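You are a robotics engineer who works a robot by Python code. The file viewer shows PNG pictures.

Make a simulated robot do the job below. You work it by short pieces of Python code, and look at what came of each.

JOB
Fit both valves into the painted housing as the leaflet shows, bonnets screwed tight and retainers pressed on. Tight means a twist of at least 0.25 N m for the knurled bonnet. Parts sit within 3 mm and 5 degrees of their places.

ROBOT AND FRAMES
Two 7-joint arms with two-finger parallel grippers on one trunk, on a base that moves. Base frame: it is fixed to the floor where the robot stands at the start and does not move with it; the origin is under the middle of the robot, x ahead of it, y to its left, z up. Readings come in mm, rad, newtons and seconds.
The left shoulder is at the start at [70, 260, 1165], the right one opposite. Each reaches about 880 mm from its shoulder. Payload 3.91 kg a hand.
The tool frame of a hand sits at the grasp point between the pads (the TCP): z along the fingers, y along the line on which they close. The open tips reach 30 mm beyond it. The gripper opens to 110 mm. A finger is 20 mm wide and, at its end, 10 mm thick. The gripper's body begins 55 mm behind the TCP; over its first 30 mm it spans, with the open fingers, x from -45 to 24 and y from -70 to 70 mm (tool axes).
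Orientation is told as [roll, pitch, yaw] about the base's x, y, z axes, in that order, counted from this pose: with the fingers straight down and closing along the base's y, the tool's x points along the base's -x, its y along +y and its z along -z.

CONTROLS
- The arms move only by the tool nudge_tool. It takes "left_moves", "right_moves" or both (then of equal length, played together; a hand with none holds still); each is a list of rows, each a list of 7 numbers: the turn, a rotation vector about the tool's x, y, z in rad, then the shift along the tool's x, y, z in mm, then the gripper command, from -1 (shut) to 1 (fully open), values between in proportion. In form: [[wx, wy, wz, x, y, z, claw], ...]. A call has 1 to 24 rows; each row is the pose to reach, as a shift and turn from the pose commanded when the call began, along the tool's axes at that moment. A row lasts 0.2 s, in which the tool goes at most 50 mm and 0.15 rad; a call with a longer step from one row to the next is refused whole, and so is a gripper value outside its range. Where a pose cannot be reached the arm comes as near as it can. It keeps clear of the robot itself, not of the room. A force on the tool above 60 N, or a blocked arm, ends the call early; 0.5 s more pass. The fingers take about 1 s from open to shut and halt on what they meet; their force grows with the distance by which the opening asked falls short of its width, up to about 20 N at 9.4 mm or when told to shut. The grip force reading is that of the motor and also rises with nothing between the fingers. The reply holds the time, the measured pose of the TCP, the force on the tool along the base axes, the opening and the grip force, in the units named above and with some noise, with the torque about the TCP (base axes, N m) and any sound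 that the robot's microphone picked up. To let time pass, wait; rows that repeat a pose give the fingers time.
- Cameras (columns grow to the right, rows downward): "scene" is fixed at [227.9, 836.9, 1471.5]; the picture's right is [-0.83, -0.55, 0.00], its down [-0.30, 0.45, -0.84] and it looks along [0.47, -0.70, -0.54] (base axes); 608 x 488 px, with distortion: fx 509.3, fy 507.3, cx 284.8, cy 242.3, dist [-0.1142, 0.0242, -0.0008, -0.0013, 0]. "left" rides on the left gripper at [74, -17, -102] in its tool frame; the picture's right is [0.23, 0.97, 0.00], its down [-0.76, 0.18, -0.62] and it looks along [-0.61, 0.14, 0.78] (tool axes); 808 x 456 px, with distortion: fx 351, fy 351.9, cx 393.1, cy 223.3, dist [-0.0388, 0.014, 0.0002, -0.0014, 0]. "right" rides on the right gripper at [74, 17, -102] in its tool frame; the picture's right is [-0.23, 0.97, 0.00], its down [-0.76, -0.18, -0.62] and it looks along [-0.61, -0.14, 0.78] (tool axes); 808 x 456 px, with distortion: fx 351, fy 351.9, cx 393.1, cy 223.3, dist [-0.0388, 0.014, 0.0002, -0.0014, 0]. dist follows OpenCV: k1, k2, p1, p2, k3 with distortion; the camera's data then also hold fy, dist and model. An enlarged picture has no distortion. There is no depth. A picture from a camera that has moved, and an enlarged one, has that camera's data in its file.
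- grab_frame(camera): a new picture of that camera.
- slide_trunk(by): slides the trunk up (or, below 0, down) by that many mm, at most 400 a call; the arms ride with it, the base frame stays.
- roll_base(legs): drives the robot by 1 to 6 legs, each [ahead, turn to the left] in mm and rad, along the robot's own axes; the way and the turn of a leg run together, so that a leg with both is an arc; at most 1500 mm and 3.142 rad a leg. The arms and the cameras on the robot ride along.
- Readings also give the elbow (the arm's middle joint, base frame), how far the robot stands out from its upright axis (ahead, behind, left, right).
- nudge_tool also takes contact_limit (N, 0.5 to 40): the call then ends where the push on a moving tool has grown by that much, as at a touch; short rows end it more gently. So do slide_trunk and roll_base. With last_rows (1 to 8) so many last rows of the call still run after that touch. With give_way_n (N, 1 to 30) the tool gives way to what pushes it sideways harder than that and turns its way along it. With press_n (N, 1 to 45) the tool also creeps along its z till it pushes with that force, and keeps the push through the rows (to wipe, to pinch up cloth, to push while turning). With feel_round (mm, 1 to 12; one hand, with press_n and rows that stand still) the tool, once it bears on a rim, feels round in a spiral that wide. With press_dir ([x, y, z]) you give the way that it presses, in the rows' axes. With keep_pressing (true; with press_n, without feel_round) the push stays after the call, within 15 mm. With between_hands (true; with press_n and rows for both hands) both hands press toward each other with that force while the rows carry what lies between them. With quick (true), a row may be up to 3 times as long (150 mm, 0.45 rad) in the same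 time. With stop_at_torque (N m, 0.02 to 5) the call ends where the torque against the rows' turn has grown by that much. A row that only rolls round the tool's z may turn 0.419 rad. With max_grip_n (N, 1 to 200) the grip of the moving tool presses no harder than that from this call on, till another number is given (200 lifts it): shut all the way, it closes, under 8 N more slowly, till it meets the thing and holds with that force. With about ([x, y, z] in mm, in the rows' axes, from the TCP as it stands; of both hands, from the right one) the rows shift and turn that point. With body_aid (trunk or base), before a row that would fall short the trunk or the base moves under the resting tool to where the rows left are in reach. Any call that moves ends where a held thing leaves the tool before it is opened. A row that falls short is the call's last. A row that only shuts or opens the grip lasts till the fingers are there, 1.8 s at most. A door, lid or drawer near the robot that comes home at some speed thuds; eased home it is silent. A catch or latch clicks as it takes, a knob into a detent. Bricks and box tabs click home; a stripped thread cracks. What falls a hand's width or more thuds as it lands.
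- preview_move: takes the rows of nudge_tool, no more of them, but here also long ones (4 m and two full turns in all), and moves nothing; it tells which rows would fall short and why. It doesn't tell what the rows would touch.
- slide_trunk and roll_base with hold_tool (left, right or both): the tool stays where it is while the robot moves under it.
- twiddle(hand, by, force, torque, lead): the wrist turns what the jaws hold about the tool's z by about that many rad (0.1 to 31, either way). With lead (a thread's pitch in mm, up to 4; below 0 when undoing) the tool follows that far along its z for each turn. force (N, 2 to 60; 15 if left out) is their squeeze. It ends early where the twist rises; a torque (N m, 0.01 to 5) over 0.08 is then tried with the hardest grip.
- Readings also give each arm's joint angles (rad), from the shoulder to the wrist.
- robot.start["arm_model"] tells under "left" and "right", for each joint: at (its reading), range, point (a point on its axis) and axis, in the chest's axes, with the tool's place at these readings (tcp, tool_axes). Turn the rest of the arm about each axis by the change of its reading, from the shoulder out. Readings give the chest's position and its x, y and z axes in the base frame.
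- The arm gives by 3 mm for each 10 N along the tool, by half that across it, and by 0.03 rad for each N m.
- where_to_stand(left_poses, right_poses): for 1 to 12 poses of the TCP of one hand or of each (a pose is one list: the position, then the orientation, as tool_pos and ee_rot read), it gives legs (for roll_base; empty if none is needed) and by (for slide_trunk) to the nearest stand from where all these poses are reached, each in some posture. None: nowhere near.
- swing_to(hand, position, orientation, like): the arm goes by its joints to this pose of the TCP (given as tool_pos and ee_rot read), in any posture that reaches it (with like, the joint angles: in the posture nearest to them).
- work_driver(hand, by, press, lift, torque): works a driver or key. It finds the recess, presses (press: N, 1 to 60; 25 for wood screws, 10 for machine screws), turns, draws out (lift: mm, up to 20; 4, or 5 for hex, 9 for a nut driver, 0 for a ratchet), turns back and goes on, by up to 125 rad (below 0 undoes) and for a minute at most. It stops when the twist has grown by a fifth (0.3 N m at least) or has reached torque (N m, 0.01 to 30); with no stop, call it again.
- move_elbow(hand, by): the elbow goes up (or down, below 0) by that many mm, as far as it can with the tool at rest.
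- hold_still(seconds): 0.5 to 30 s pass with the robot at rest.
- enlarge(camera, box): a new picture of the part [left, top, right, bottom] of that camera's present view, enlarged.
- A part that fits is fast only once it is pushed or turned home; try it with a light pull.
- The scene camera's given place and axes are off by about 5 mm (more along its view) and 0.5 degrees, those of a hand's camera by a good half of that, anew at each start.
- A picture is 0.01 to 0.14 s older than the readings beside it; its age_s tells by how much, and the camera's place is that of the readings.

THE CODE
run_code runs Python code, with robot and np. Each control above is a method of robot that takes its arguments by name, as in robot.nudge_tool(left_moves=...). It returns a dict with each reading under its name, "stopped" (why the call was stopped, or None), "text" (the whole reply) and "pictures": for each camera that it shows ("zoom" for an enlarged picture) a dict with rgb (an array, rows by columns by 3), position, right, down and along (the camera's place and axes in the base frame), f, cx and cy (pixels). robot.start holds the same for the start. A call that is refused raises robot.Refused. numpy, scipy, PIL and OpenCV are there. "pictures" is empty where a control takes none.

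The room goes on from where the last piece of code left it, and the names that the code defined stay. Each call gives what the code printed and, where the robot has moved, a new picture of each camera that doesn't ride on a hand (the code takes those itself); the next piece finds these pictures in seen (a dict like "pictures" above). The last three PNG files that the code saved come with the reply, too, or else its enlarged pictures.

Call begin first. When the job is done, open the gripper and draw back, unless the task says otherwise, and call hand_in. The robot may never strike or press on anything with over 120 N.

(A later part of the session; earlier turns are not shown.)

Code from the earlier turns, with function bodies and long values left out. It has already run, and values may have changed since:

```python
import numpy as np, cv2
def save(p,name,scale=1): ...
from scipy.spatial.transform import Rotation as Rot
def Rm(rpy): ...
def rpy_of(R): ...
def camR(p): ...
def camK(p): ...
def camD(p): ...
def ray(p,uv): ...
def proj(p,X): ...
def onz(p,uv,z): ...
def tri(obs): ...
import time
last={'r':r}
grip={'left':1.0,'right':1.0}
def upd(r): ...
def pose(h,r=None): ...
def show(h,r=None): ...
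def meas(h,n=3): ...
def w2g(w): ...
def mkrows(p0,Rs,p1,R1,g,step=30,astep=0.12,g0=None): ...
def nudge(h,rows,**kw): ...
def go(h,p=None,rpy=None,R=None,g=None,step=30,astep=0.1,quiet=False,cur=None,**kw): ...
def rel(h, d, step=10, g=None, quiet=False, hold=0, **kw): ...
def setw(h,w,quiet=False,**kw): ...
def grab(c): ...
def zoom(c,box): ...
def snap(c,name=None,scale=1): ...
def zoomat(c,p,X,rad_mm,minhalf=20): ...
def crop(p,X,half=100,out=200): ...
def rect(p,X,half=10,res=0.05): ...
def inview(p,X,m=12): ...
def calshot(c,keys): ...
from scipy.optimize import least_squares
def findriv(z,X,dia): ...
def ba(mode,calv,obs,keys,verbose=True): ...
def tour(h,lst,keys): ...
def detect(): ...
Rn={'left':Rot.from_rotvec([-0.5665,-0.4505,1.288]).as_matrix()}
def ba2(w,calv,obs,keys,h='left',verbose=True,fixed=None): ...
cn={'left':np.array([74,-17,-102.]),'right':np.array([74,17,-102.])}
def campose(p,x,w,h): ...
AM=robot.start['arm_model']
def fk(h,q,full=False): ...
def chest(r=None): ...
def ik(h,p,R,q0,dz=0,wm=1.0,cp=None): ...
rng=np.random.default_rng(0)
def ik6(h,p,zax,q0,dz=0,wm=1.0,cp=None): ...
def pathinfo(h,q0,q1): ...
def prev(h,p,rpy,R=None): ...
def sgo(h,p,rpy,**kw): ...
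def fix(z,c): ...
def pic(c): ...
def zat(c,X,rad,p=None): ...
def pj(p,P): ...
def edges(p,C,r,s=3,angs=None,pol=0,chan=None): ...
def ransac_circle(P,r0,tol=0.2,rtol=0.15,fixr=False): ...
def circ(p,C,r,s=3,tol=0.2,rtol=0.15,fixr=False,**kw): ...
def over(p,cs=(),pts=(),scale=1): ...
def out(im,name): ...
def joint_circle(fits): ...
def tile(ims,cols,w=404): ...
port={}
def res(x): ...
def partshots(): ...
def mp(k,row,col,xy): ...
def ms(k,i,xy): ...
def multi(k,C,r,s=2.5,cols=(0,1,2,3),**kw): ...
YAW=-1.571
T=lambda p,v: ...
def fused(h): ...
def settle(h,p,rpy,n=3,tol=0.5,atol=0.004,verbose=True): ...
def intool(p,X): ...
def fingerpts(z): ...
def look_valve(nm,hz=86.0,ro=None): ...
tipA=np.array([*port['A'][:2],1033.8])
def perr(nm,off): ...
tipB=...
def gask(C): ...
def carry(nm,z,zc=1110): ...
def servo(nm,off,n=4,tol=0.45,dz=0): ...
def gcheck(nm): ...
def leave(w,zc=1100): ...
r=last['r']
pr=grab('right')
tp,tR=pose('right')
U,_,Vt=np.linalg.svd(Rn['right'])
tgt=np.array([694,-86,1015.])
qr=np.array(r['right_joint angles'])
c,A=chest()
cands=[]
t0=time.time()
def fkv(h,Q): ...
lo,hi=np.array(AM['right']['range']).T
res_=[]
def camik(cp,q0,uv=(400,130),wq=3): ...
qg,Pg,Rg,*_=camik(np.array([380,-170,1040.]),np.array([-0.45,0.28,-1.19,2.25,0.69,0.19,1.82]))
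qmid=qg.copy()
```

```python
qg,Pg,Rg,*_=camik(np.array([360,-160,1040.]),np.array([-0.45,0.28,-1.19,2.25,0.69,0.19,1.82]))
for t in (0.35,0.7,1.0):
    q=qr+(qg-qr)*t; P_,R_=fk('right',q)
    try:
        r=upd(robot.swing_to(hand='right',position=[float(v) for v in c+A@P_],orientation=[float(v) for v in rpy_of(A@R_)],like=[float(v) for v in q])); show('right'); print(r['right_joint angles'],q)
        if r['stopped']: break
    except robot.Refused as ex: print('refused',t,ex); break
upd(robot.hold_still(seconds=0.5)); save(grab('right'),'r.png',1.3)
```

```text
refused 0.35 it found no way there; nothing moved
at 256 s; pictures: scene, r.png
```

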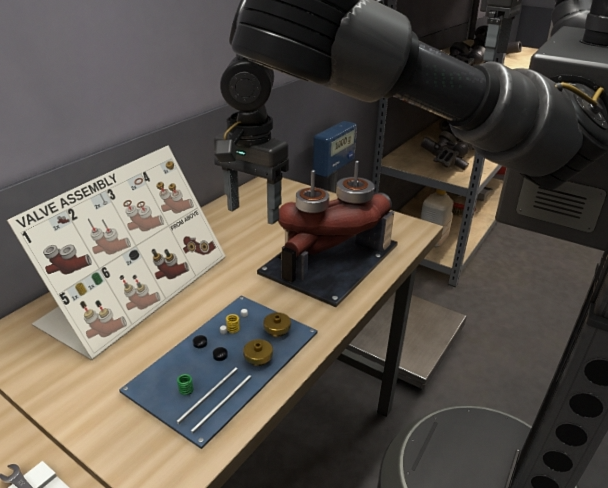

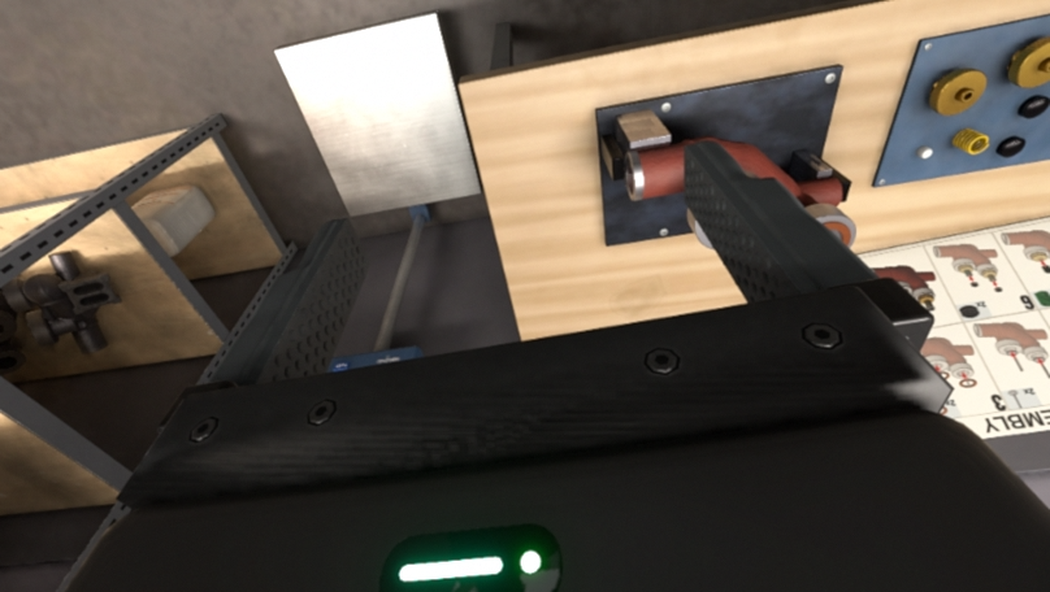

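```python
wps=[qr,np.array([1.5,1.15,-1.2,2.15,-0.4,0.6,-0.8]),np.array([0.6,1.15,-1.2,2.2,0.2,0.4,0.8]),np.array([-0.32,1.0,-1.23,2.26,0.73,0.24,2.15]),qg]
for qa,qb in zip(wps[:-1],wps[1:]):
    print('path',pathinfo('right',qa,qb)[:2])
    for t in np.linspace(0,1,5):
        P_,R_,pts=fk('right',qa+(qb-qa)*t,True); print('   ',(c+A@P_).round(),(c+A@pts[5]).round(),(c+A@pts[3]).round())
Rp=fix(grab('right'),'right'); S=pic('scene')
print('display',tri([(Rp,np.array((378,360))/1.3),(S,(335,165))]),'shelf',tri([(Rp,np.array((220,118))/1.3),(S,(452,284))]))
```

```text
path (60, 0)
    [ 451. -331. 1288.] [ 450. -331. 1478.] [ 427. -597. 1524.]
    [ 473. -285. 1281.] [ 506. -350. 1456.] [ 474. -631. 1454.]
    [ 509. -256. 1287.] [ 561. -380. 1421.] [ 492. -661. 1379.]
    [ 567. -255. 1290.] [ 607. -422. 1372.] [ 484. -688. 1309.]
    [ 638. -287. 1276.] [ 639. -474. 1311.] [ 453. -712. 1254.]
path (16, 0)
    [ 638. -287. 1276.] [ 639. -474. 1311.] [ 453. -712. 1254.]
    [ 642. -281. 1227.] [ 640. -470. 1239.] [ 449. -712. 1213.]
    [ 640. -279. 1178.] [ 627. -468. 1169.] [ 435. -712. 1175.]
    [ 632. -282. 1128.] [ 601. -467. 1103.] [ 413. -712. 1141.]
    [ 618. -290. 1079.] [ 562. -468. 1045.] [ 384. -712. 1112.]
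path (20, 0)
    [ 618. -290. 1079.] [ 562. -468. 1045.] [ 384. -712. 1112.]
    [ 587. -288. 1028.] [ 510. -457.  989.] [ 352. -706. 1079.]
    [ 549. -291.  981.] [ 447. -447.  947.] [ 311. -699. 1053.]
    [ 503. -299.  937.] [ 377. -439.  919.] [ 263. -691. 1038.]
    [ 447. -311.  900.] [ 302. -433.  907.] [ 210. -683. 1035.]
path (18, 0)
    [ 447. -311.  900.] [ 302. -433.  907.] [ 210. -683. 1035.]
    [ 452. -262.  914.] [ 300. -375.  903.] [ 194. -638.  988.]
    [ 459. -217.  937.] [ 301. -318.  908.] [ 180. -585.  949.]
    [ 469. -176.  967.] [ 305. -263.  923.] [ 170. -526.  919.]
    [ 481. -142. 1004.] [ 313. -211.  946.] [ 163. -462.  900.]
display (array([1040.913, -763.627,  708.315]), [5.51, 5.51]) shelf (array([  614.481, -1254.562,    17.118]), [7.01, 7.01])
at 256 s; pictures: none, as the robot has not moved
```

```python
setw('right',10,quiet=True)
wps=[np.array([1.5,1.25,-1.2,2.15,-0.4,0.6,-0.8]),np.array([0.6,1.35,-1.2,2.25,0.2,0.4,0.8]),np.array([-0.32,1.2,-1.23,2.26,0.73,0.24,2.15]),qg]
for q in wps:
    c,A=chest(); P_,R_=fk('right',q)
    try:
        r=upd(robot.swing_to(hand='right',position=[float(v) for v in c+A@P_],orientation=[float(v) for v in rpy_of(A@R_)],like=[float(v) for v in q])); show('right'); print(r['right_joint angles'],q)
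        if r['stopped'] or np.abs(np.array(r['right_joint angles'])-q).max()>0.6: break
    except robot.Refused as ex: print('refused',q,ex); break
upd(robot.hold_still(seconds=0.5)); save(grab('right'),'r.png',1.3)
```

```text
right t 260.7 pos [645.0, -323.1, 1276.6] rot [-1.287, 0.828, -3.027] F [-0.3, -0.4, 0.4] M [0.03, -0.01, -0.01] w 10.0 gf 0.1 stop None
[1.541, 1.255, -1.253, 2.15, -0.377, 0.602, -0.798] [ 1.5   1.25 -1.2   2.15 -0.4   0.6  -0.8 ]
right t 263.2 pos [608.7, -345.1, 1082.5] rot [-1.818, -1.322, 3.009] F [0.4, 0.4, 0.1] M [-0.03, 0.0, -0.01] w 10.0 gf 0.0 stop None
[0.564, 1.346, -1.164, 2.248, 0.194, 0.403, 0.796] [ 0.6   1.35 -1.2   2.25  0.2   0.4   0.8 ]
right t 265.6 pos [445.3, -368.6, 894.4] rot [1.403, 0.227, -0.865] F [-0.1, 0.3, -0.5] M [0.04, -0.02, 0.01] w 10.0 gf 0.0 stop None
[-0.332, 1.203, -1.213, 2.265, 0.726, 0.237, 2.149] [-0.32  1.2  -1.23  2.26  0.73  0.24  2.15]
refused [-0.318  0.292 -1.231  2.256  0.727  0.235  2.15 ] it found no way there; nothing moved
at 266 s; pictures: scene, r.png
```

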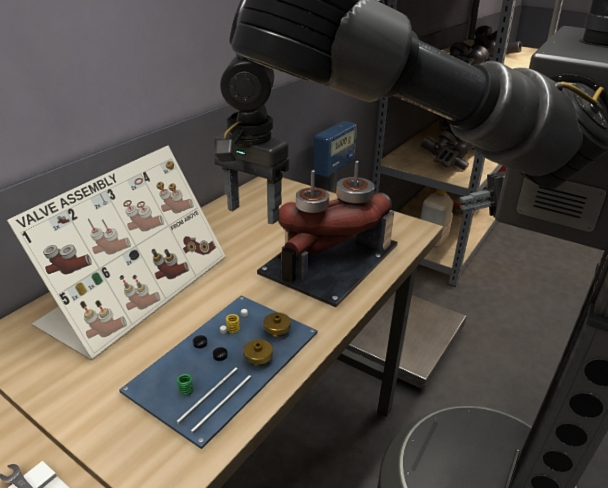

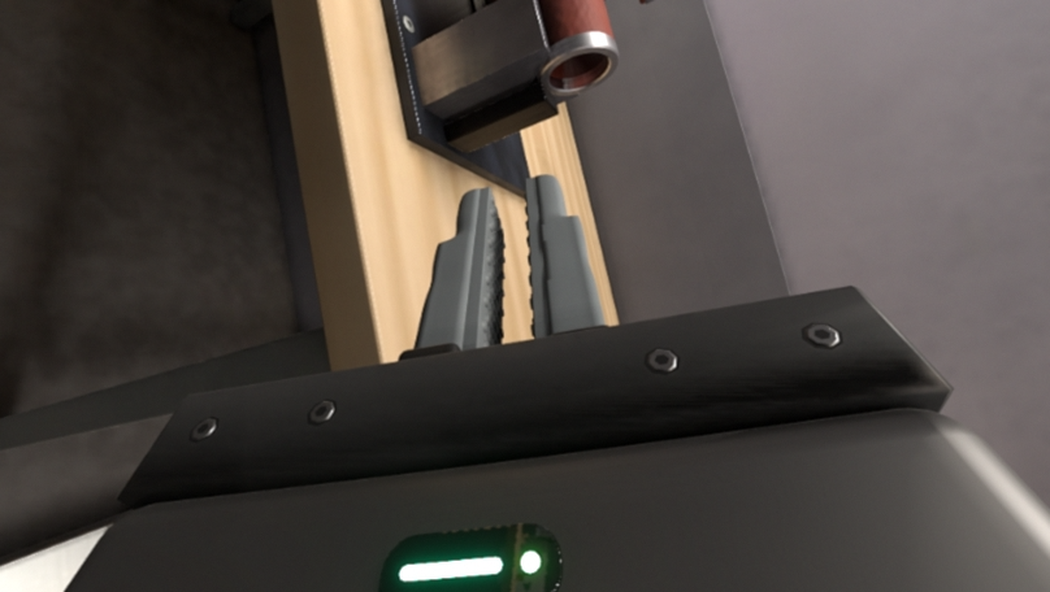

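```python
for cp in ([380,-170,1035],[400,-180,1035],[400,-200,1030],[400,-220,1030],[400,-240,1025]):
    q,P_,R_,cp_,el,wr,fu=camik(np.array(cp,float),qg,uv=(400,110))
    print(cp,P_.round(),q.round(2))
    if prev('right',P_,None,R=R_):
        go('right',P_,R=R_,step=20,contact_limit=8); break
upd(robot.hold_still(seconds=0.5)); Rp=pic('right'); out(over(Rp,[(port['A'],20.8),(port['B'],20.8)],[tipA,tipB],scale=1.3),'r.png')
```

```text
[380, -170, 1035] [ 499. -151.  995.] [-0.28  0.33 -1.19  2.26  0.71  0.15  2.17]
right t 276.4 pos [499.7, -148.6, 996.0] rot [1.982, 0.869, -0.82] F [-0.1, 0.4, 0.7] M [0.03, -0.01, 0.01] w 10.0 gf 0.1 stop None
   >> right joints allow a turn about the tool's z of: [0.698, -5.061]
at 277 s; pictures: scene, r.png
```

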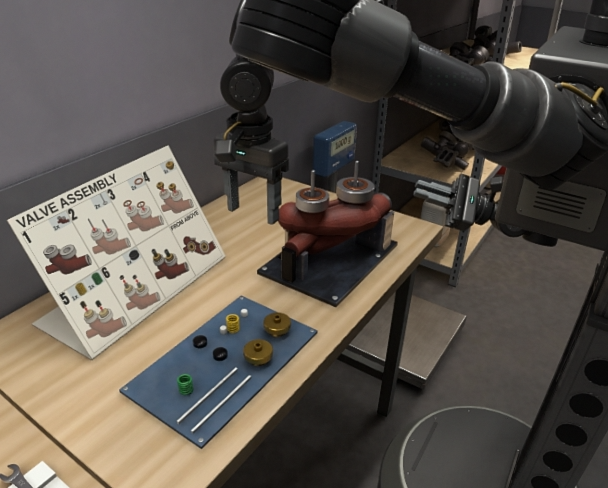

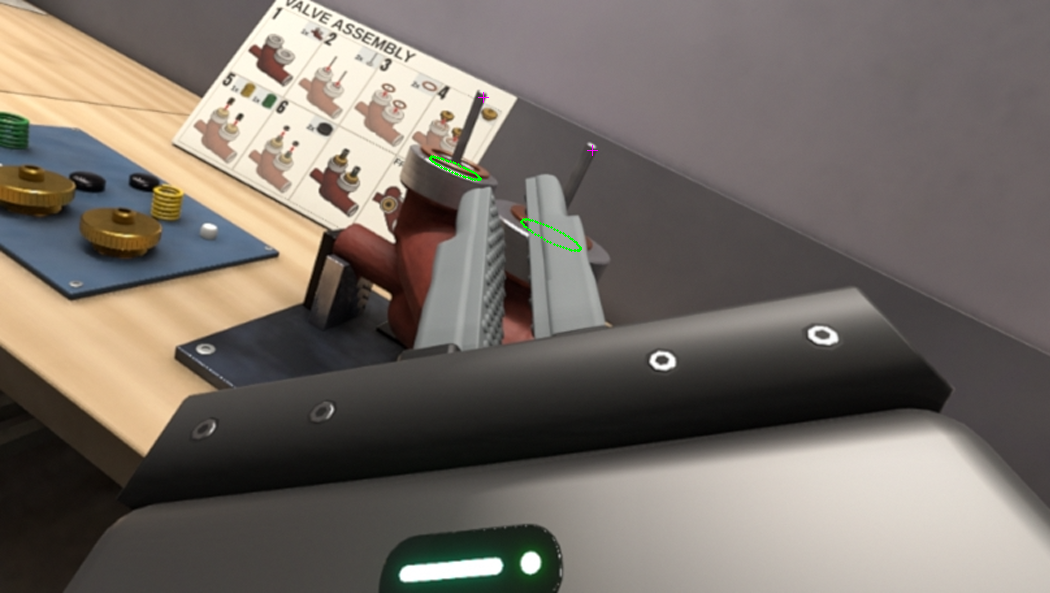

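```python
setw('right',110,quiet=True); rel('right',[-5,0,-12],step=6); upd(robot.hold_still(seconds=0.5))
def upright(p,X,hw=50,hh=45,res=0.12):
    # resample onto the upright plane through X that faces the camera
    X=np.array(X,float); d=X-p['position']; d[2]=0; d/=np.linalg.norm(d); e=np.array([d[1],-d[0],0])
    nu=int(2*hw/res);nv=int(2*hh/res); U,Vv=np.meshgrid((np.arange(nu)-(nu-1)/2)*res,-(np.arange(nv)-(nv-1)/2)*res)
    P=X+U[...,None]*e+Vv[...,None]*np.array([0,0,1.]); uv=pj(p,P.reshape(-1,3)).reshape(nv,nu,2).astype(np.float32)
    im=cv2.remap(p['rgb'],uv[...,0],uv[...,1],cv2.INTER_CUBIC)
    return im,e
def side(c,X,hw=50,hh=45,res=0.14,gain=1.0,ticks=True):
    z=zat(c,X,max(hw,hh)*(1.2 if c=='right' else 1.0)); im,e=upright(z,X,hw,hh,res)
    im=np.clip(255*(im/255.)**(1/gain),0,255).astype(np.uint8); raw=im.copy(); H,W=im.shape[:2]
    if ticks:
        for zz in range(int(X[2]-hh)//5*5,int(X[2]+hh)+1,5):
            v=int(round((H-1)/2-(zz-X[2])/res)); cv2.line(im,(0,v),(12 if zz%10==0 else 6,v),(0,255,0),1)
            if zz%10==0: cv2.putText(im,str(zz),(14,v+4),cv2.FONT_HERSHEY_SIMPLEX,0.38,(0,255,0),1)
        for uu in range(-int(hw)//5*5,int(hw)+1,5):
            u=int(round((W-1)/2+uu/res)); cv2.line(im,(u,0),(u,14 if uu==0 else 6),(0,255,0),1); cv2.line(im,(u,H-1),(u,H-(14 if uu==0 else 6)),(0,255,0),1)
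    return im
out(np.hstack([side('right',port[k]+[0,0,22],gain=1.3) for k in 'AB']),'m.png')
out(np.hstack([side('scene',port[k]+[0,0,22],gain=1.3) for k in 'AB']),'n.png')
```

```text
right t 279.1 pos [494.8, -151.1, 985.9] rot [1.979, 0.867, -0.822] F [0.3, -0.4, 1.0] M [-0.01, 0.0, 0.01] w 110.2 gf 0.1 stop None
   >> right joints allow a turn about the tool's z of: [0.698, -5.061]
at 280 s; pictures: scene, m.png, n.png
```

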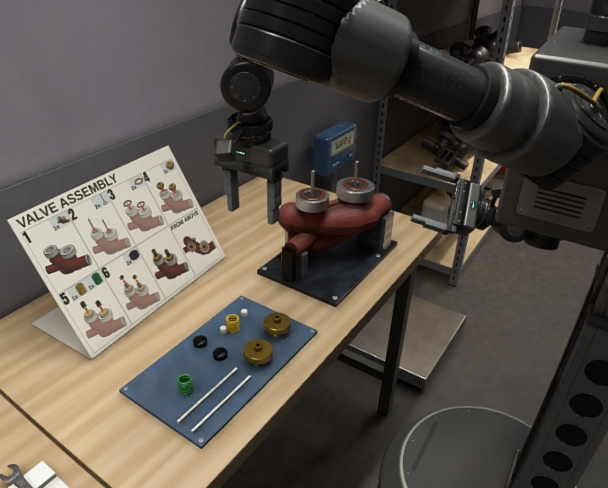

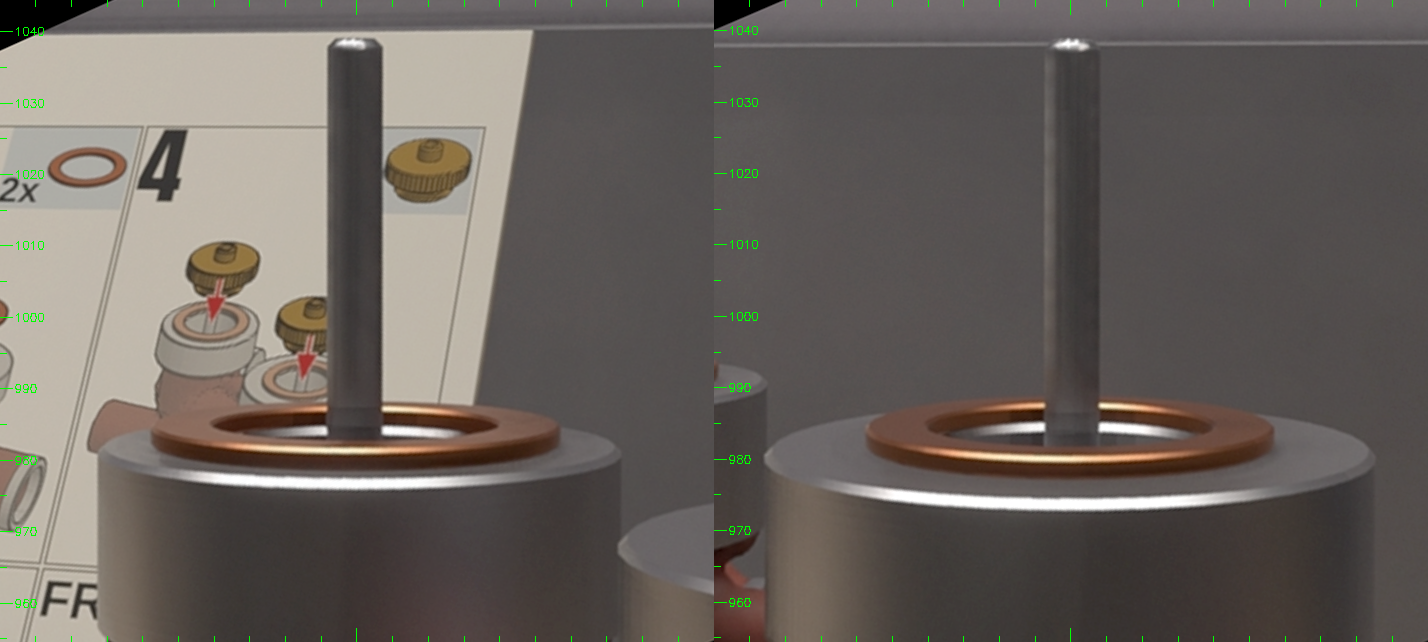

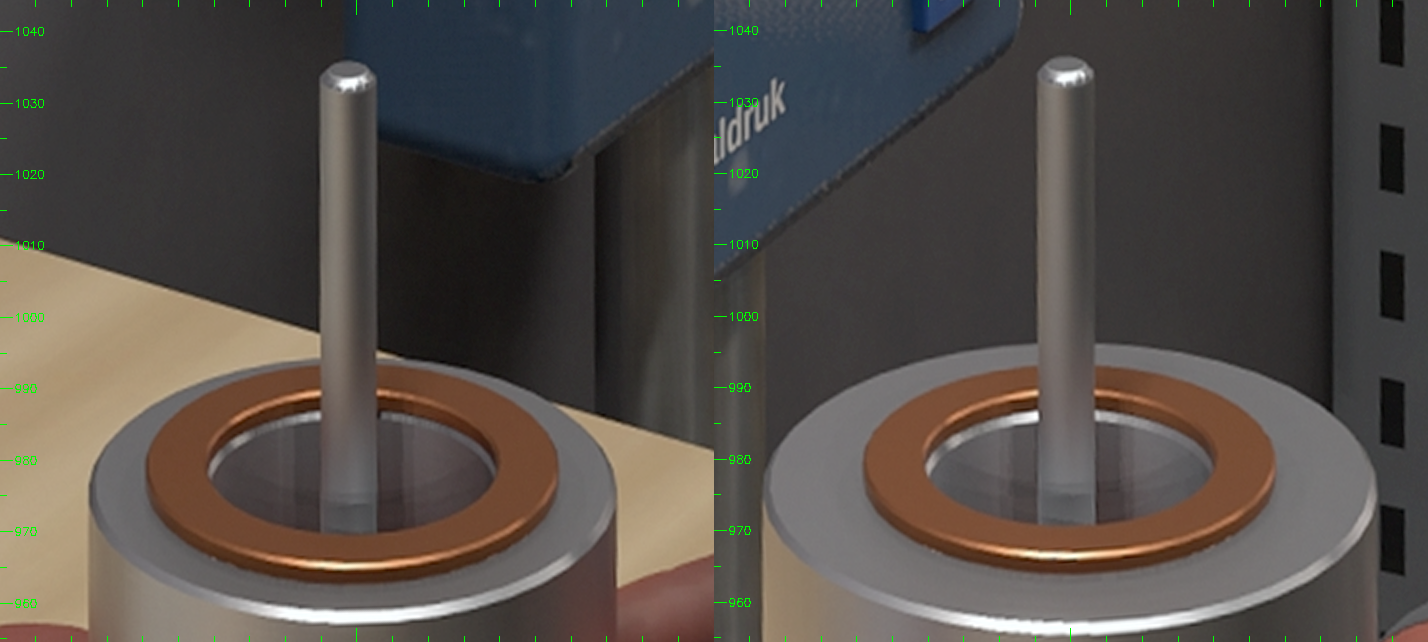

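```python
b1=np.array([641.5,285.9,815.4]); b2=np.array([656.5,201.1,815.4])
out(np.hstack([side('right',b-[0,0,8],35,28,0.1,gain=1.5) for b in (b1,b2)]),'n.png')
sgo('left',[b1[0],b1[1],930],[0,0,YAW],quiet=True,g=w2g(68))
sgo('left',[b1[0],b1[1],865],[0,0,YAW],step=15); settle('left',[b1[0],b1[1],865],[0,0,YAW],n=2)
def bon(C):
    V=pic('left'); z=zat('left',C,36,V); f=circ(z,C,26,s=3,tol=0.12); h=circ(z,f[0]+[0,0,10.9],4.5,s=1.2,tol=0.1)
    print('bonnet',f[0],round(f[1],2),len(f[2]),'hole',h[0],round(h[1],2),'tool',V['tcp'],rpy_of(V['Rt']),'in tool',intool(V,f[0]),intool(V,h[0])); return z,f,h
z,f,h=bon(b1); s=zat('scene',b1+[0,0,10],50)
out(tile([over(z,[f[:2],h[:2]],fingerpts(z)),over(s,[f[:2]],fingerpts(z))],2,750),'m.png')
```

```text
left t 282.8 pos [641.0, 288.3, 864.9] rot [0.005, -0.003, -1.572] F [-0.7, -0.3, -0.1] M [-0.01, -0.02, -0.02] w 68.1 gf 0.1 stop None
   >> left joints allow a turn about the tool's z of: [3.84, -2.094]
settled [641.771 285.564 862.483] [ 0.001  0.005 -1.571] iters 2
bonnet [641.358 286.126 815.4  ] 25.76 107 hole [641.251 286.674 826.3  ] 4.52 tool [641.771 285.564 862.483] [ 0.001  0.005 -1.571] in tool [ 0.348 -0.452 47.085] [ 0.946 -0.55  36.187]
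at 286 s; pictures: scene, n.png, m.png
```

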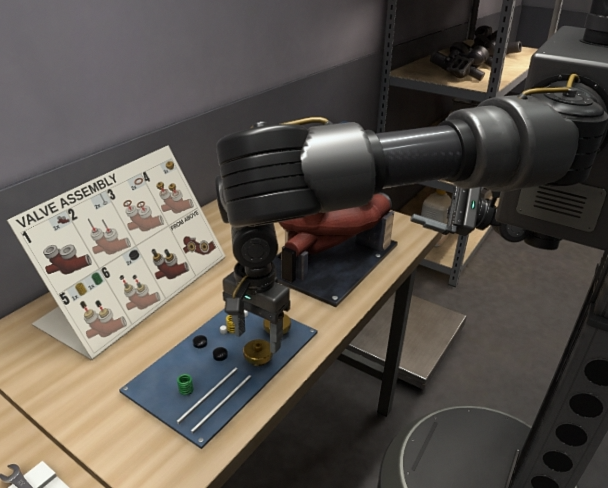

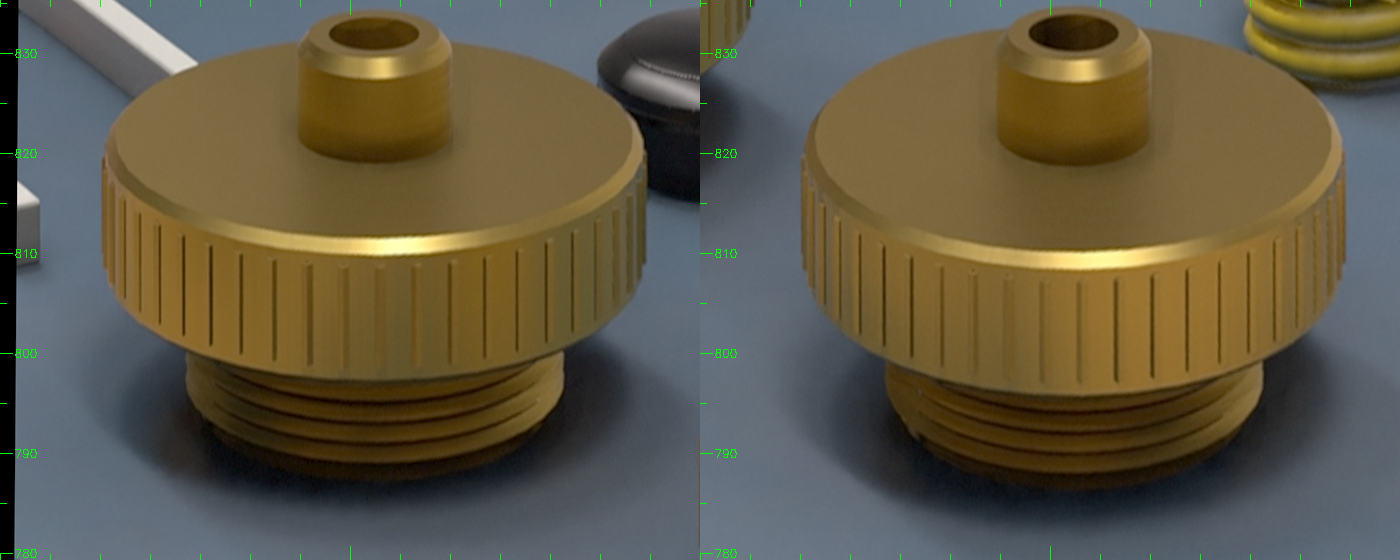

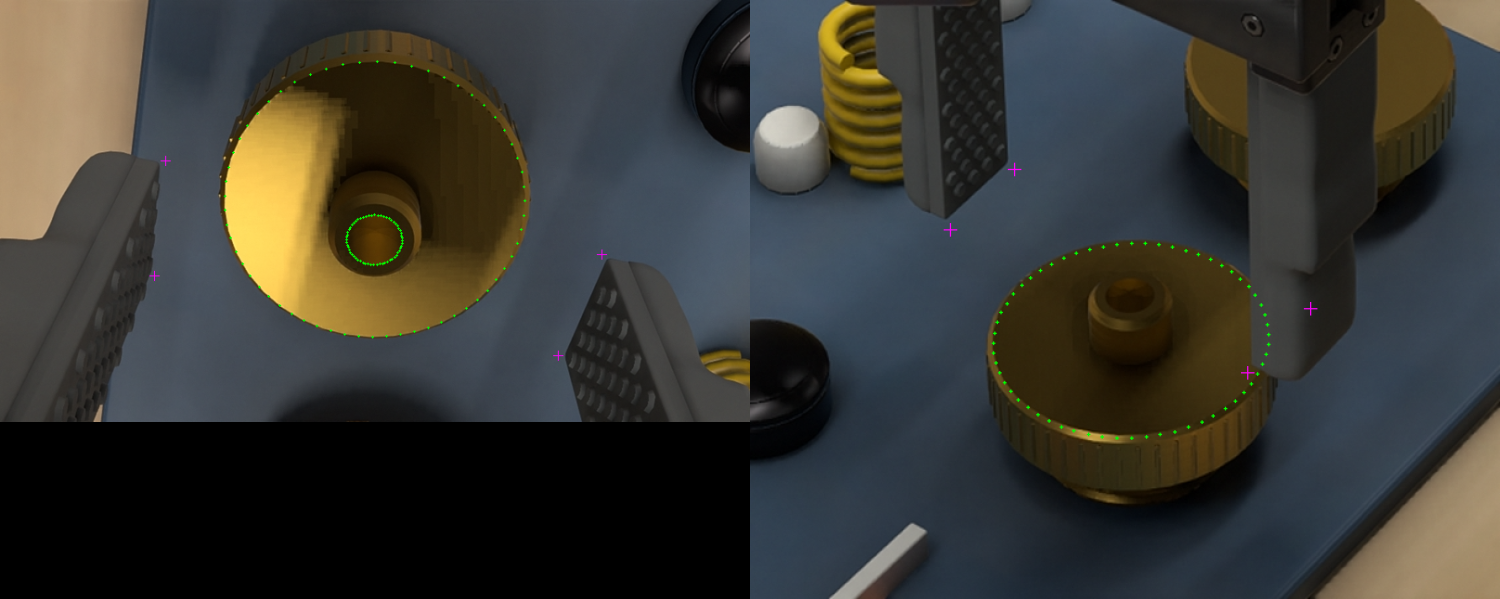

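```python
def pick_bonnet(f):
    V=pic('left'); d=f[0]-V['tcp']
    r=rel('left',[d[0],d[1],834-V['tcp'][2]],step=5,contact_limit=3,hold=1); assert not r['stopped']
    for i in range(4):
        upd(robot.hold_still(seconds=0.5)); z,f,h=bon(f[0]); o=intool(z,f[0]); a=rpy_of(z['Rt'])
        if abs(o[2]-18.6)<0.8 and np.hypot(*o[:2])<0.6 and np.hypot(*a[:2])<0.006: break
        if i==3: break
        d=(f[0]+[0,0,18.6]-z['tcp'])*0.7
        go('left',z['tcp']+d,[0,0,YAW] if np.hypot(*a[:2])>0.004 else rpy_of(z['Rt']),cur=(z['tcp'],z['Rt']),step=2,quiet=True)
    setw('left',59,quiet=True); setw('left',30,max_grip_n=20)
    z0,f,h=bon(f[0]); bo=intool(z0,f[0])
    rel('left',[0,0,20],step=4)
    V=pic('left'); z,f,h=bon(T(V,bo)); 
    out(tile([over(z0),over(z,[f[:2],h[:2]])],2,750),'m.png'); out(side('right',f[0]-[0,0,8],45,30,0.1,gain=1.5),'n.png')
    return intool(z,f[0])
boff=pick_bonnet(f)
```

```text
left t 287.3 pos [638.7, 285.8, 832.7] rot [0.002, 0.004, -1.572] F [0.3, 0.5, 0.5] M [0.0, 0.04, 0.01] w 68.1 gf 0.0 stop None
   >> left joints allow a turn about the tool's z of: [3.84, -2.269]
bonnet [640.628 285.935 815.4  ] 25.82 108 hole [640.462 286.621 826.3  ] 4.53 tool [638.705 286.313 833.273] [ 0.001  0.005 -1.572] in tool [-0.457  1.904 17.873] [0.279 1.748 6.976]
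bonnet [640.371 285.894 815.4  ] 25.77 99 hole [640.242 286.561 826.3  ] 4.51 tool [640.48  285.33  833.783] [ 0.004 -0.001 -1.571] in tool [ 0.59  -0.182 18.382] [ 1.242 -0.268  7.481]
bonnet [640.551 286.17  815.4  ] 25.78 95 hole [640.448 286.828 826.3  ] 4.52 tool [640.897 285.731 833.659] [-0.009  0.001 -1.573] in tool [ 0.421 -0.19  18.262] [ 1.089 -0.388  7.364]
bonnet [640.9   285.303 815.4  ] 25.95 100 hole [640.791 285.916 826.3  ] 4.55 tool [640.663 286.096 835.49 ] [ 0.004 -0.002 -1.573] in tool [-0.758  0.156 20.092] [-0.164  0.09   9.19 ]
left t 292.4 pos [640.9, 286.6, 835.1] rot [0.006, -0.002, -1.573] F [-0.5, -0.1, 0.0] M [-0.01, -0.01, -0.02] w 54.1 gf 20.5 stop None
   >> left joints allow a turn about the tool's z of: [3.84, -2.269]
bonnet [641.02  285.268 815.4  ] 25.94 113 hole [640.887 285.886 826.3  ] 4.54 tool [640.769 286.273 835.107] [ 0.005 -0.002 -1.573] in tool [-0.966  0.149 19.71 ] [-0.37   0.071  8.809]
left t 293.8 pos [640.5, 288.6, 854.5] rot [0.004, -0.004, -1.573] F [-0.1, -0.4, -3.2] M [0.0, -0.01, -0.02] w 54.1 gf 20.0 stop None
   >> left joints allow a turn about the tool's z of: [3.84, -2.094]
bonnet [640.912 286.558 835.796] 25.98 111 hole [640.797 287.241 846.696] 4.56 tool [640.675 287.65  855.502] [ 0.005 -0.004 -1.572] in tool [-1.021  0.146 19.711] [-0.377  0.081  8.808]
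at 294 s; pictures: scene, m.png, n.png
```

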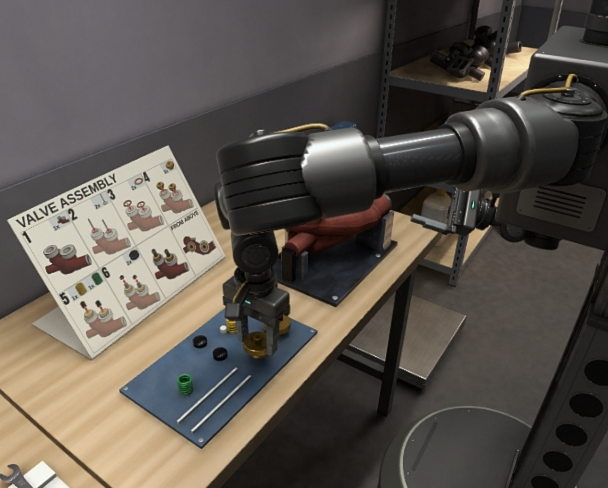

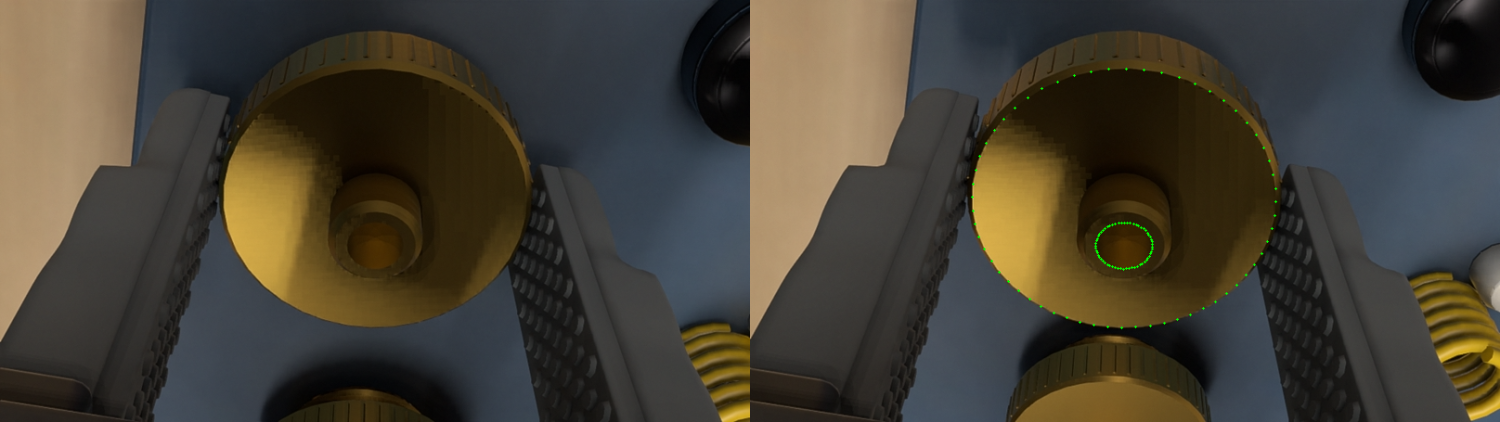

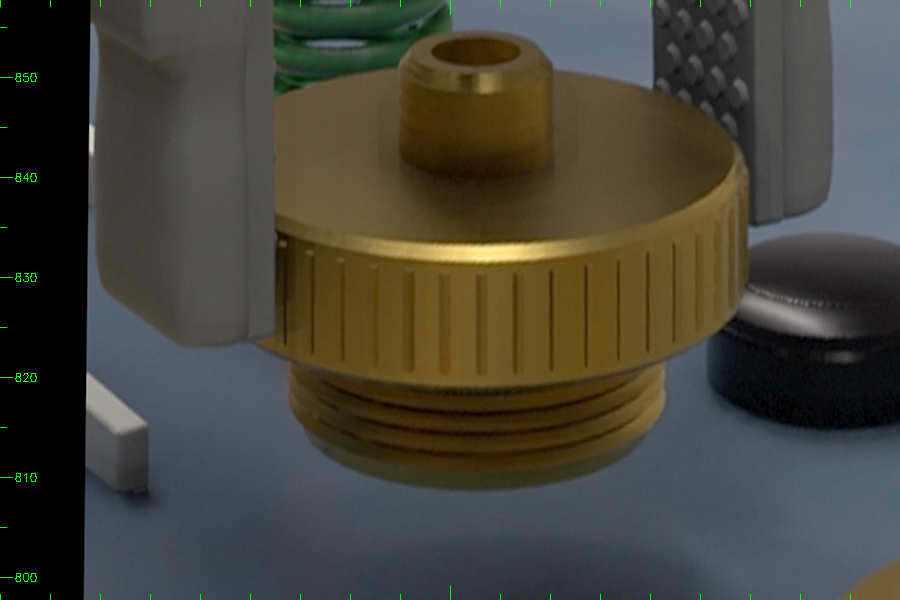

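```python
carry('A',1087,zc=1120)
settle('left',[722.3,-36.3,1086],[0.004,-0.002,YAW],n=1)
def two(X,hw=36,hh=32,res=0.1,name='m.png'):
    X=np.array(X,float); out(np.hstack([side('right',X+[0,0,4],hw,hh,res,gain=1.5),side('scene',X,hw,hh,res,gain=1.5)]),name)
two([*port['A'][:2],1045])
```

```text
left t 301.1 pos [719.7, -38.1, 1085.9] rot [0.003, -0.001, -1.57] F [0.3, -1.0, -3.6] M [0.0, -0.03, -0.01] w 54.1 gf 20.1 stop None
   >> left joints allow a turn about the tool's z of: [4.712, -1.571]
settled [ 721.075  -37.3   1085.523] [ 0.003 -0.002 -1.57 ] iters 1
at 303 s; pictures: scene, m.png
```

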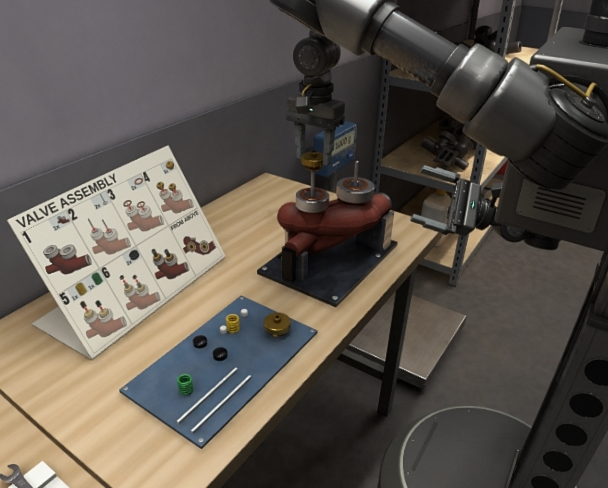

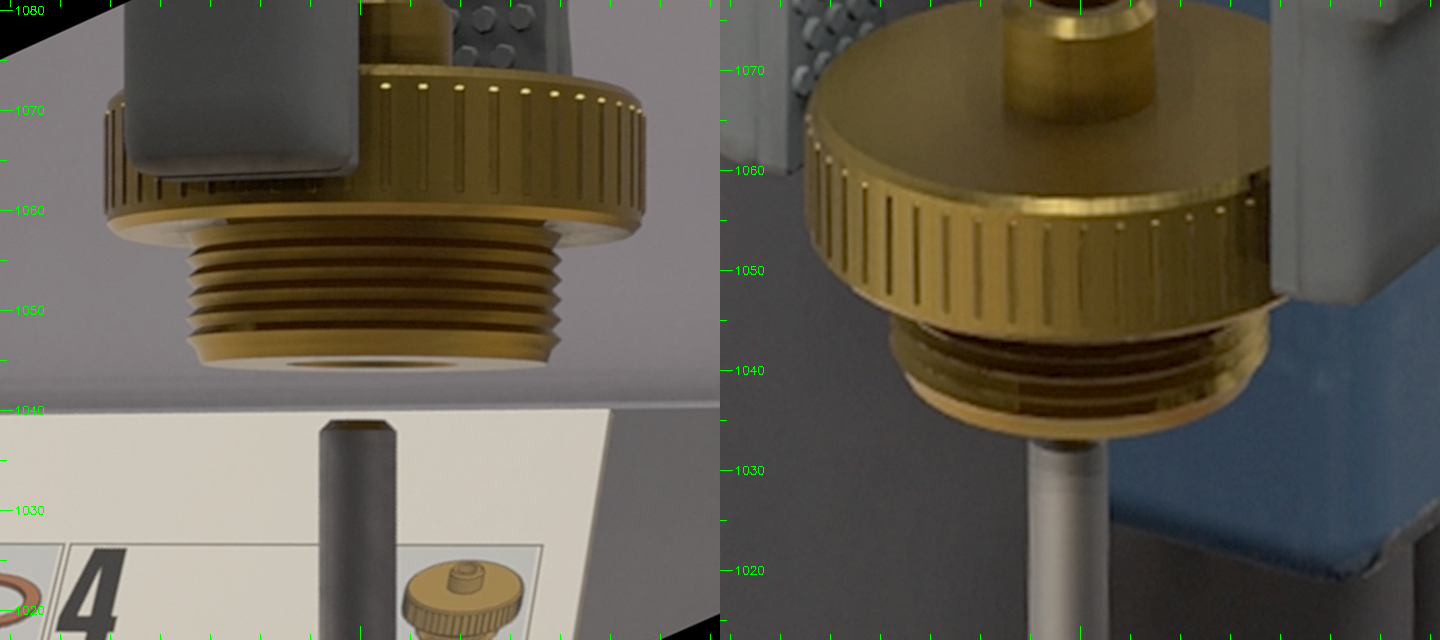

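```python
rel('left',[0.2,1.6,-1],step=1,hold=2)
two([*port['A'][:2],1045],name='n.png')
r=rel('left',[0,0,-24],step=1.5,contact_limit=3)
if not r['stopped']:
    r=rel('left',[0,0,-30],step=2,contact_limit=3)
upd(robot.hold_still(seconds=0.5)); show('left')
two([*port['A'][:2],995],hw=40,hh=36,res=0.11)
```

```text
left t 304.1 pos [722.9, -36.0, 1084.2] rot [0.003, -0.001, -1.57] F [-0.4, 0.3, -3.9] M [0.0, -0.02, 0.01] w 54.1 gf 20.2 stop None
   >> left joints allow a turn about the tool's z of: [4.712, -1.571]
left t 307.7 pos [721.9, -35.5, 1062.1] rot [0.003, -0.001, -1.57] F [-0.1, -0.3, -3.7] M [0.0, 0.0, 0.01] w 54.1 gf 20.1 stop None
   >> left joints allow a turn about the tool's z of: [4.712, -1.571]
left t 311.0 pos [721.2, -34.2, 1029.4] rot [0.003, -0.001, -1.57] F [0.6, -1.3, -3.6] M [0.01, -0.03, 0.01] w 54.1 gf 19.9 stop None
   >> left joints allow a turn about the tool's z of: [4.712, -1.571]
left t 311.5 pos [721.0, -34.1, 1029.4] rot [0.003, -0.001, -1.57] F [0.1, -0.2, -2.7] M [-0.03, -0.01, -0.01] w 54.1 gf 19.4 stop None
at 312 s; pictures: scene, n.png, m.png
```

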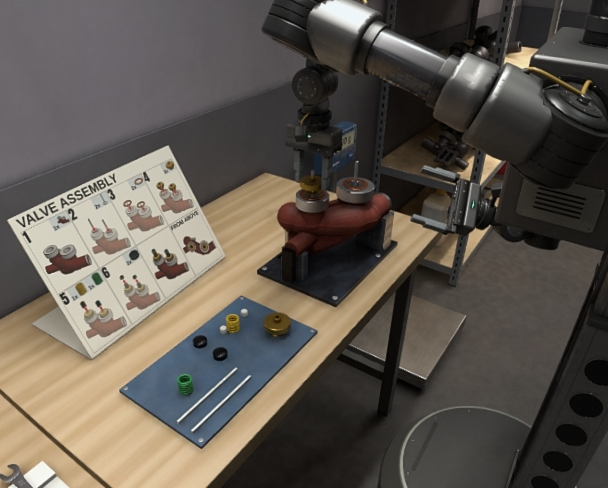

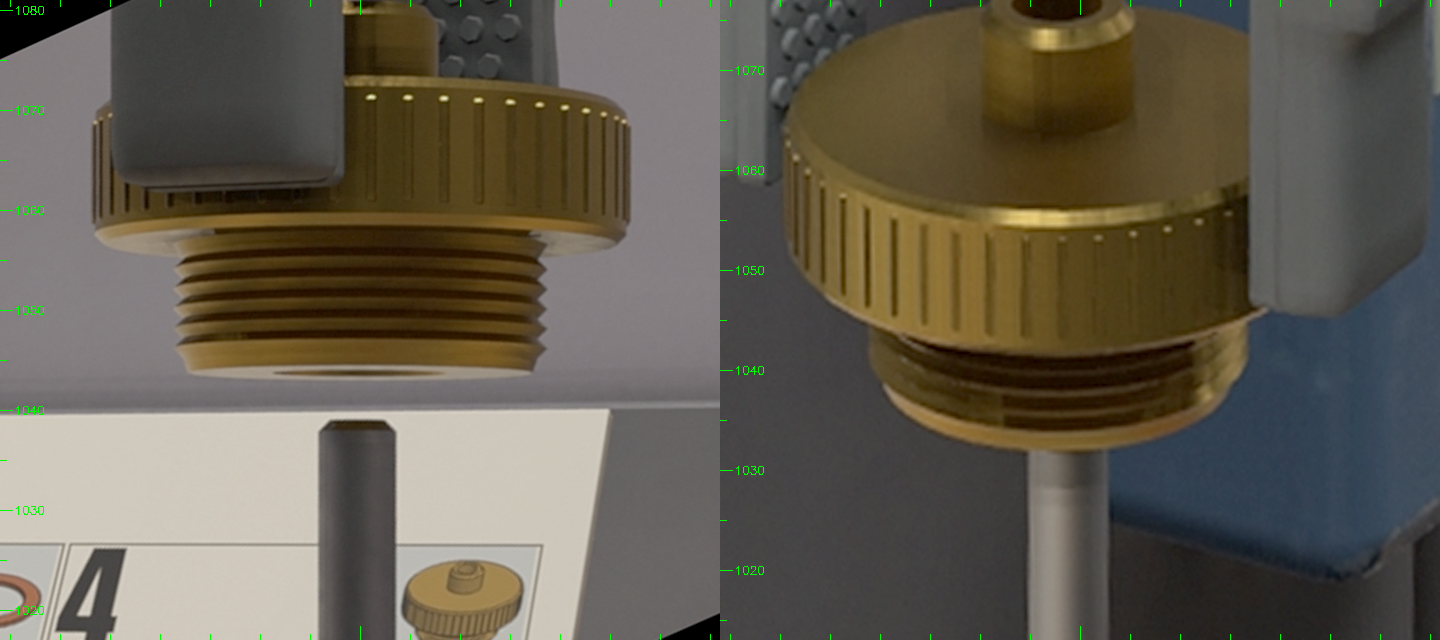

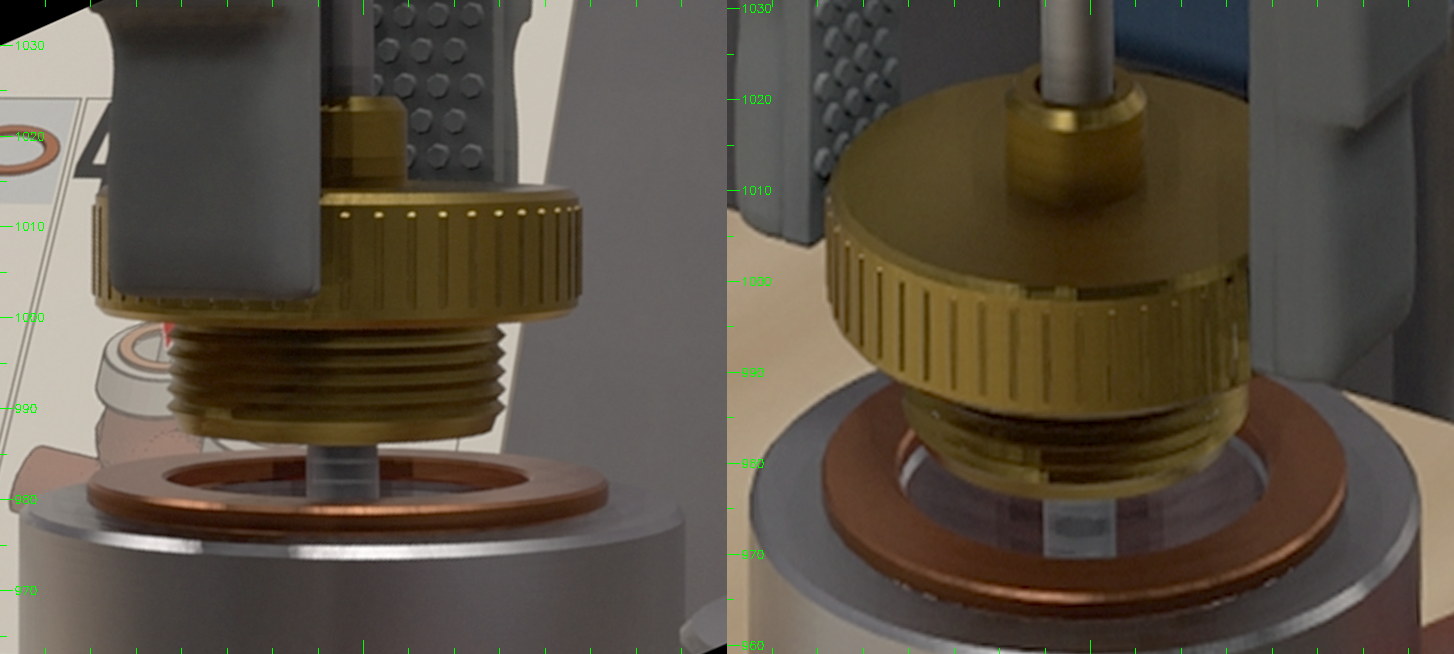

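```python
rel('left',[0,-1.7,-1],step=1,hold=2)
boff=np.array([-0.45,0.1,19.0])
d,z,fp=perr('A',[-0.45,0.1,46])
two([*port['A'][:2],990],hw=40,hh=26,res=0.11,name='n.png')
r=rel('left',[0,0,-12],step=0.7,contact_limit=4)
upd(robot.hold_still(seconds=0.5)); show('left')
two([*port['A'][:2],990],hw=40,hh=26,res=0.11)
```

```text
left t 312.4 pos [722.3, -35.9, 1031.3] rot [0.003, -0.001, -1.57] F [-0.6, -0.1, -3.6] M [0.02, 0.03, -0.02] w 54.1 gf 20.2 stop None
   >> left joints allow a turn about the tool's z of: [4.712, -1.571]
port-part [-0.264  0.335 -7.732] r 35.81 67
left t 316.3 pos [722.0, -35.9, 1019.6] rot [0.001, -0.001, -1.57] F [-1.5, -0.1, -4.2] M [0.0, 0.1, -0.04] w 54.1 gf 20.2 stop stopped in row 17 (left hand): the force on the tool changed by as much as was asked; the commanded pose now lies on the row's line, as far along as the tool got
   >> left joints allow a turn about the tool's z of: [4.712, -1.571] | stopped in row 17 (left hand): the force on the tool changed by as much as was asked; the commanded pose now lies on the row's line, as far along as the tool got
left t 316.8 pos [722.0, -35.9, 1019.6] rot [0.001, -0.001, -1.57] F [-0.2, 0.3, -3.1] M [-0.03, 0.09, 0.02] w 54.1 gf 20.3 stop None
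at 317 s; pictures: scene, n.png, m.png
```

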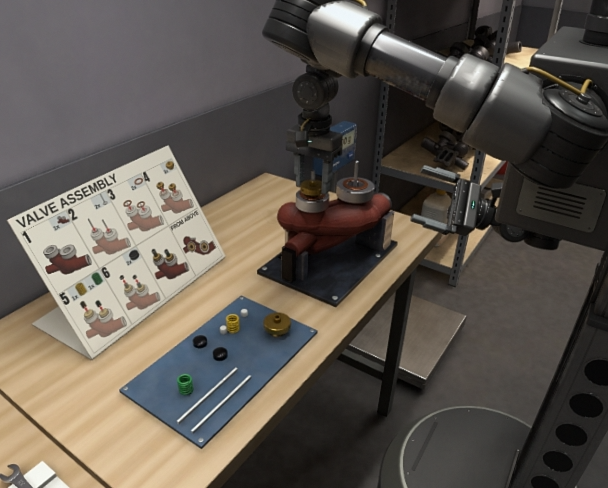

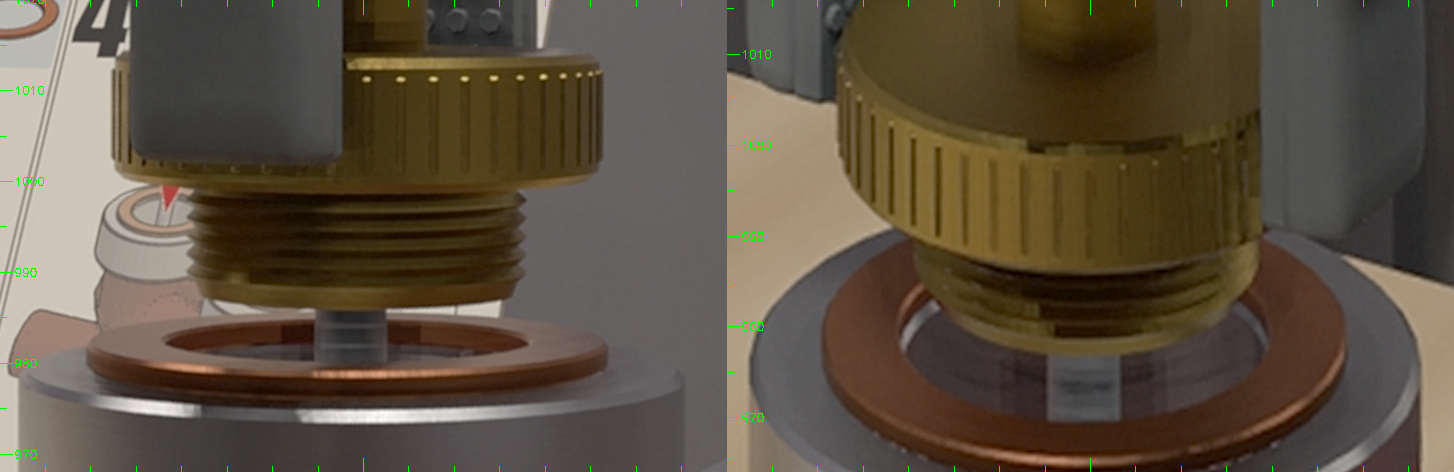

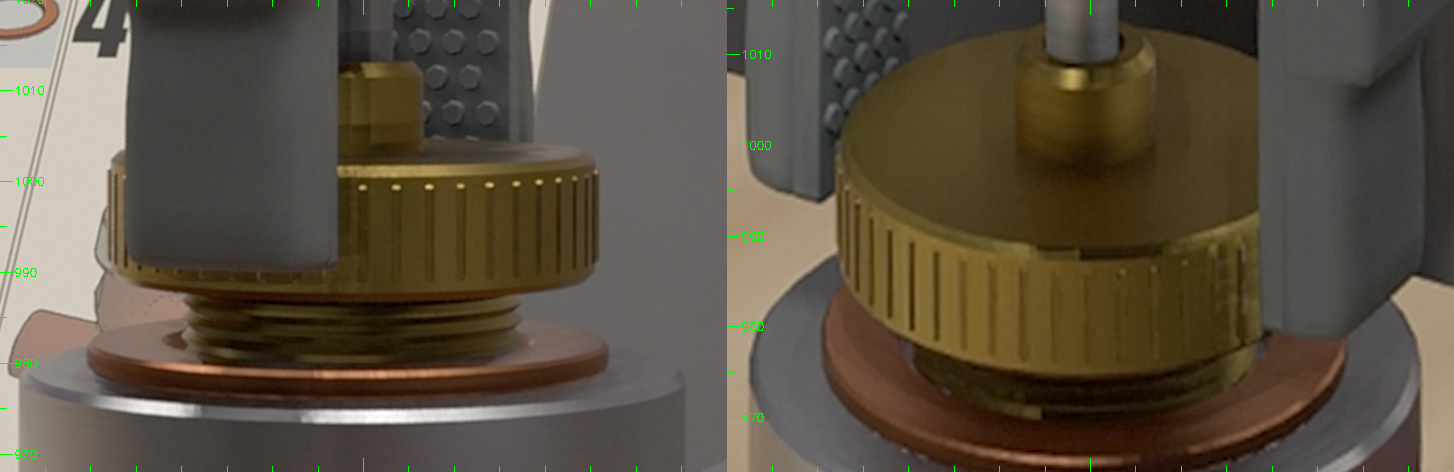

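```python
g=grip['left']
rows=[[0,0,0.13*i,0,0,0,g] for i in range(1,21)]
try:
    r=nudge('left',rows,press_n=4,stop_at_torque=0.15)
except robot.Refused as ex:
    print('refused',ex)
show('left')
two([*port['A'][:2],990],hw=40,hh=26,res=0.11)
```

```text
left t 321.3 pos [722.7, -37.4, 1019.4] rot [0.002, 0.0, 2.102] F [2.4, -3.6, 1.5] M [-0.05, -0.04, 0.06] w 54.1 gf 19.7 stop None
   >> left joints allow a turn about the tool's z of: [2.094, -4.189]
at 321 s; pictures: scene, m.png
```

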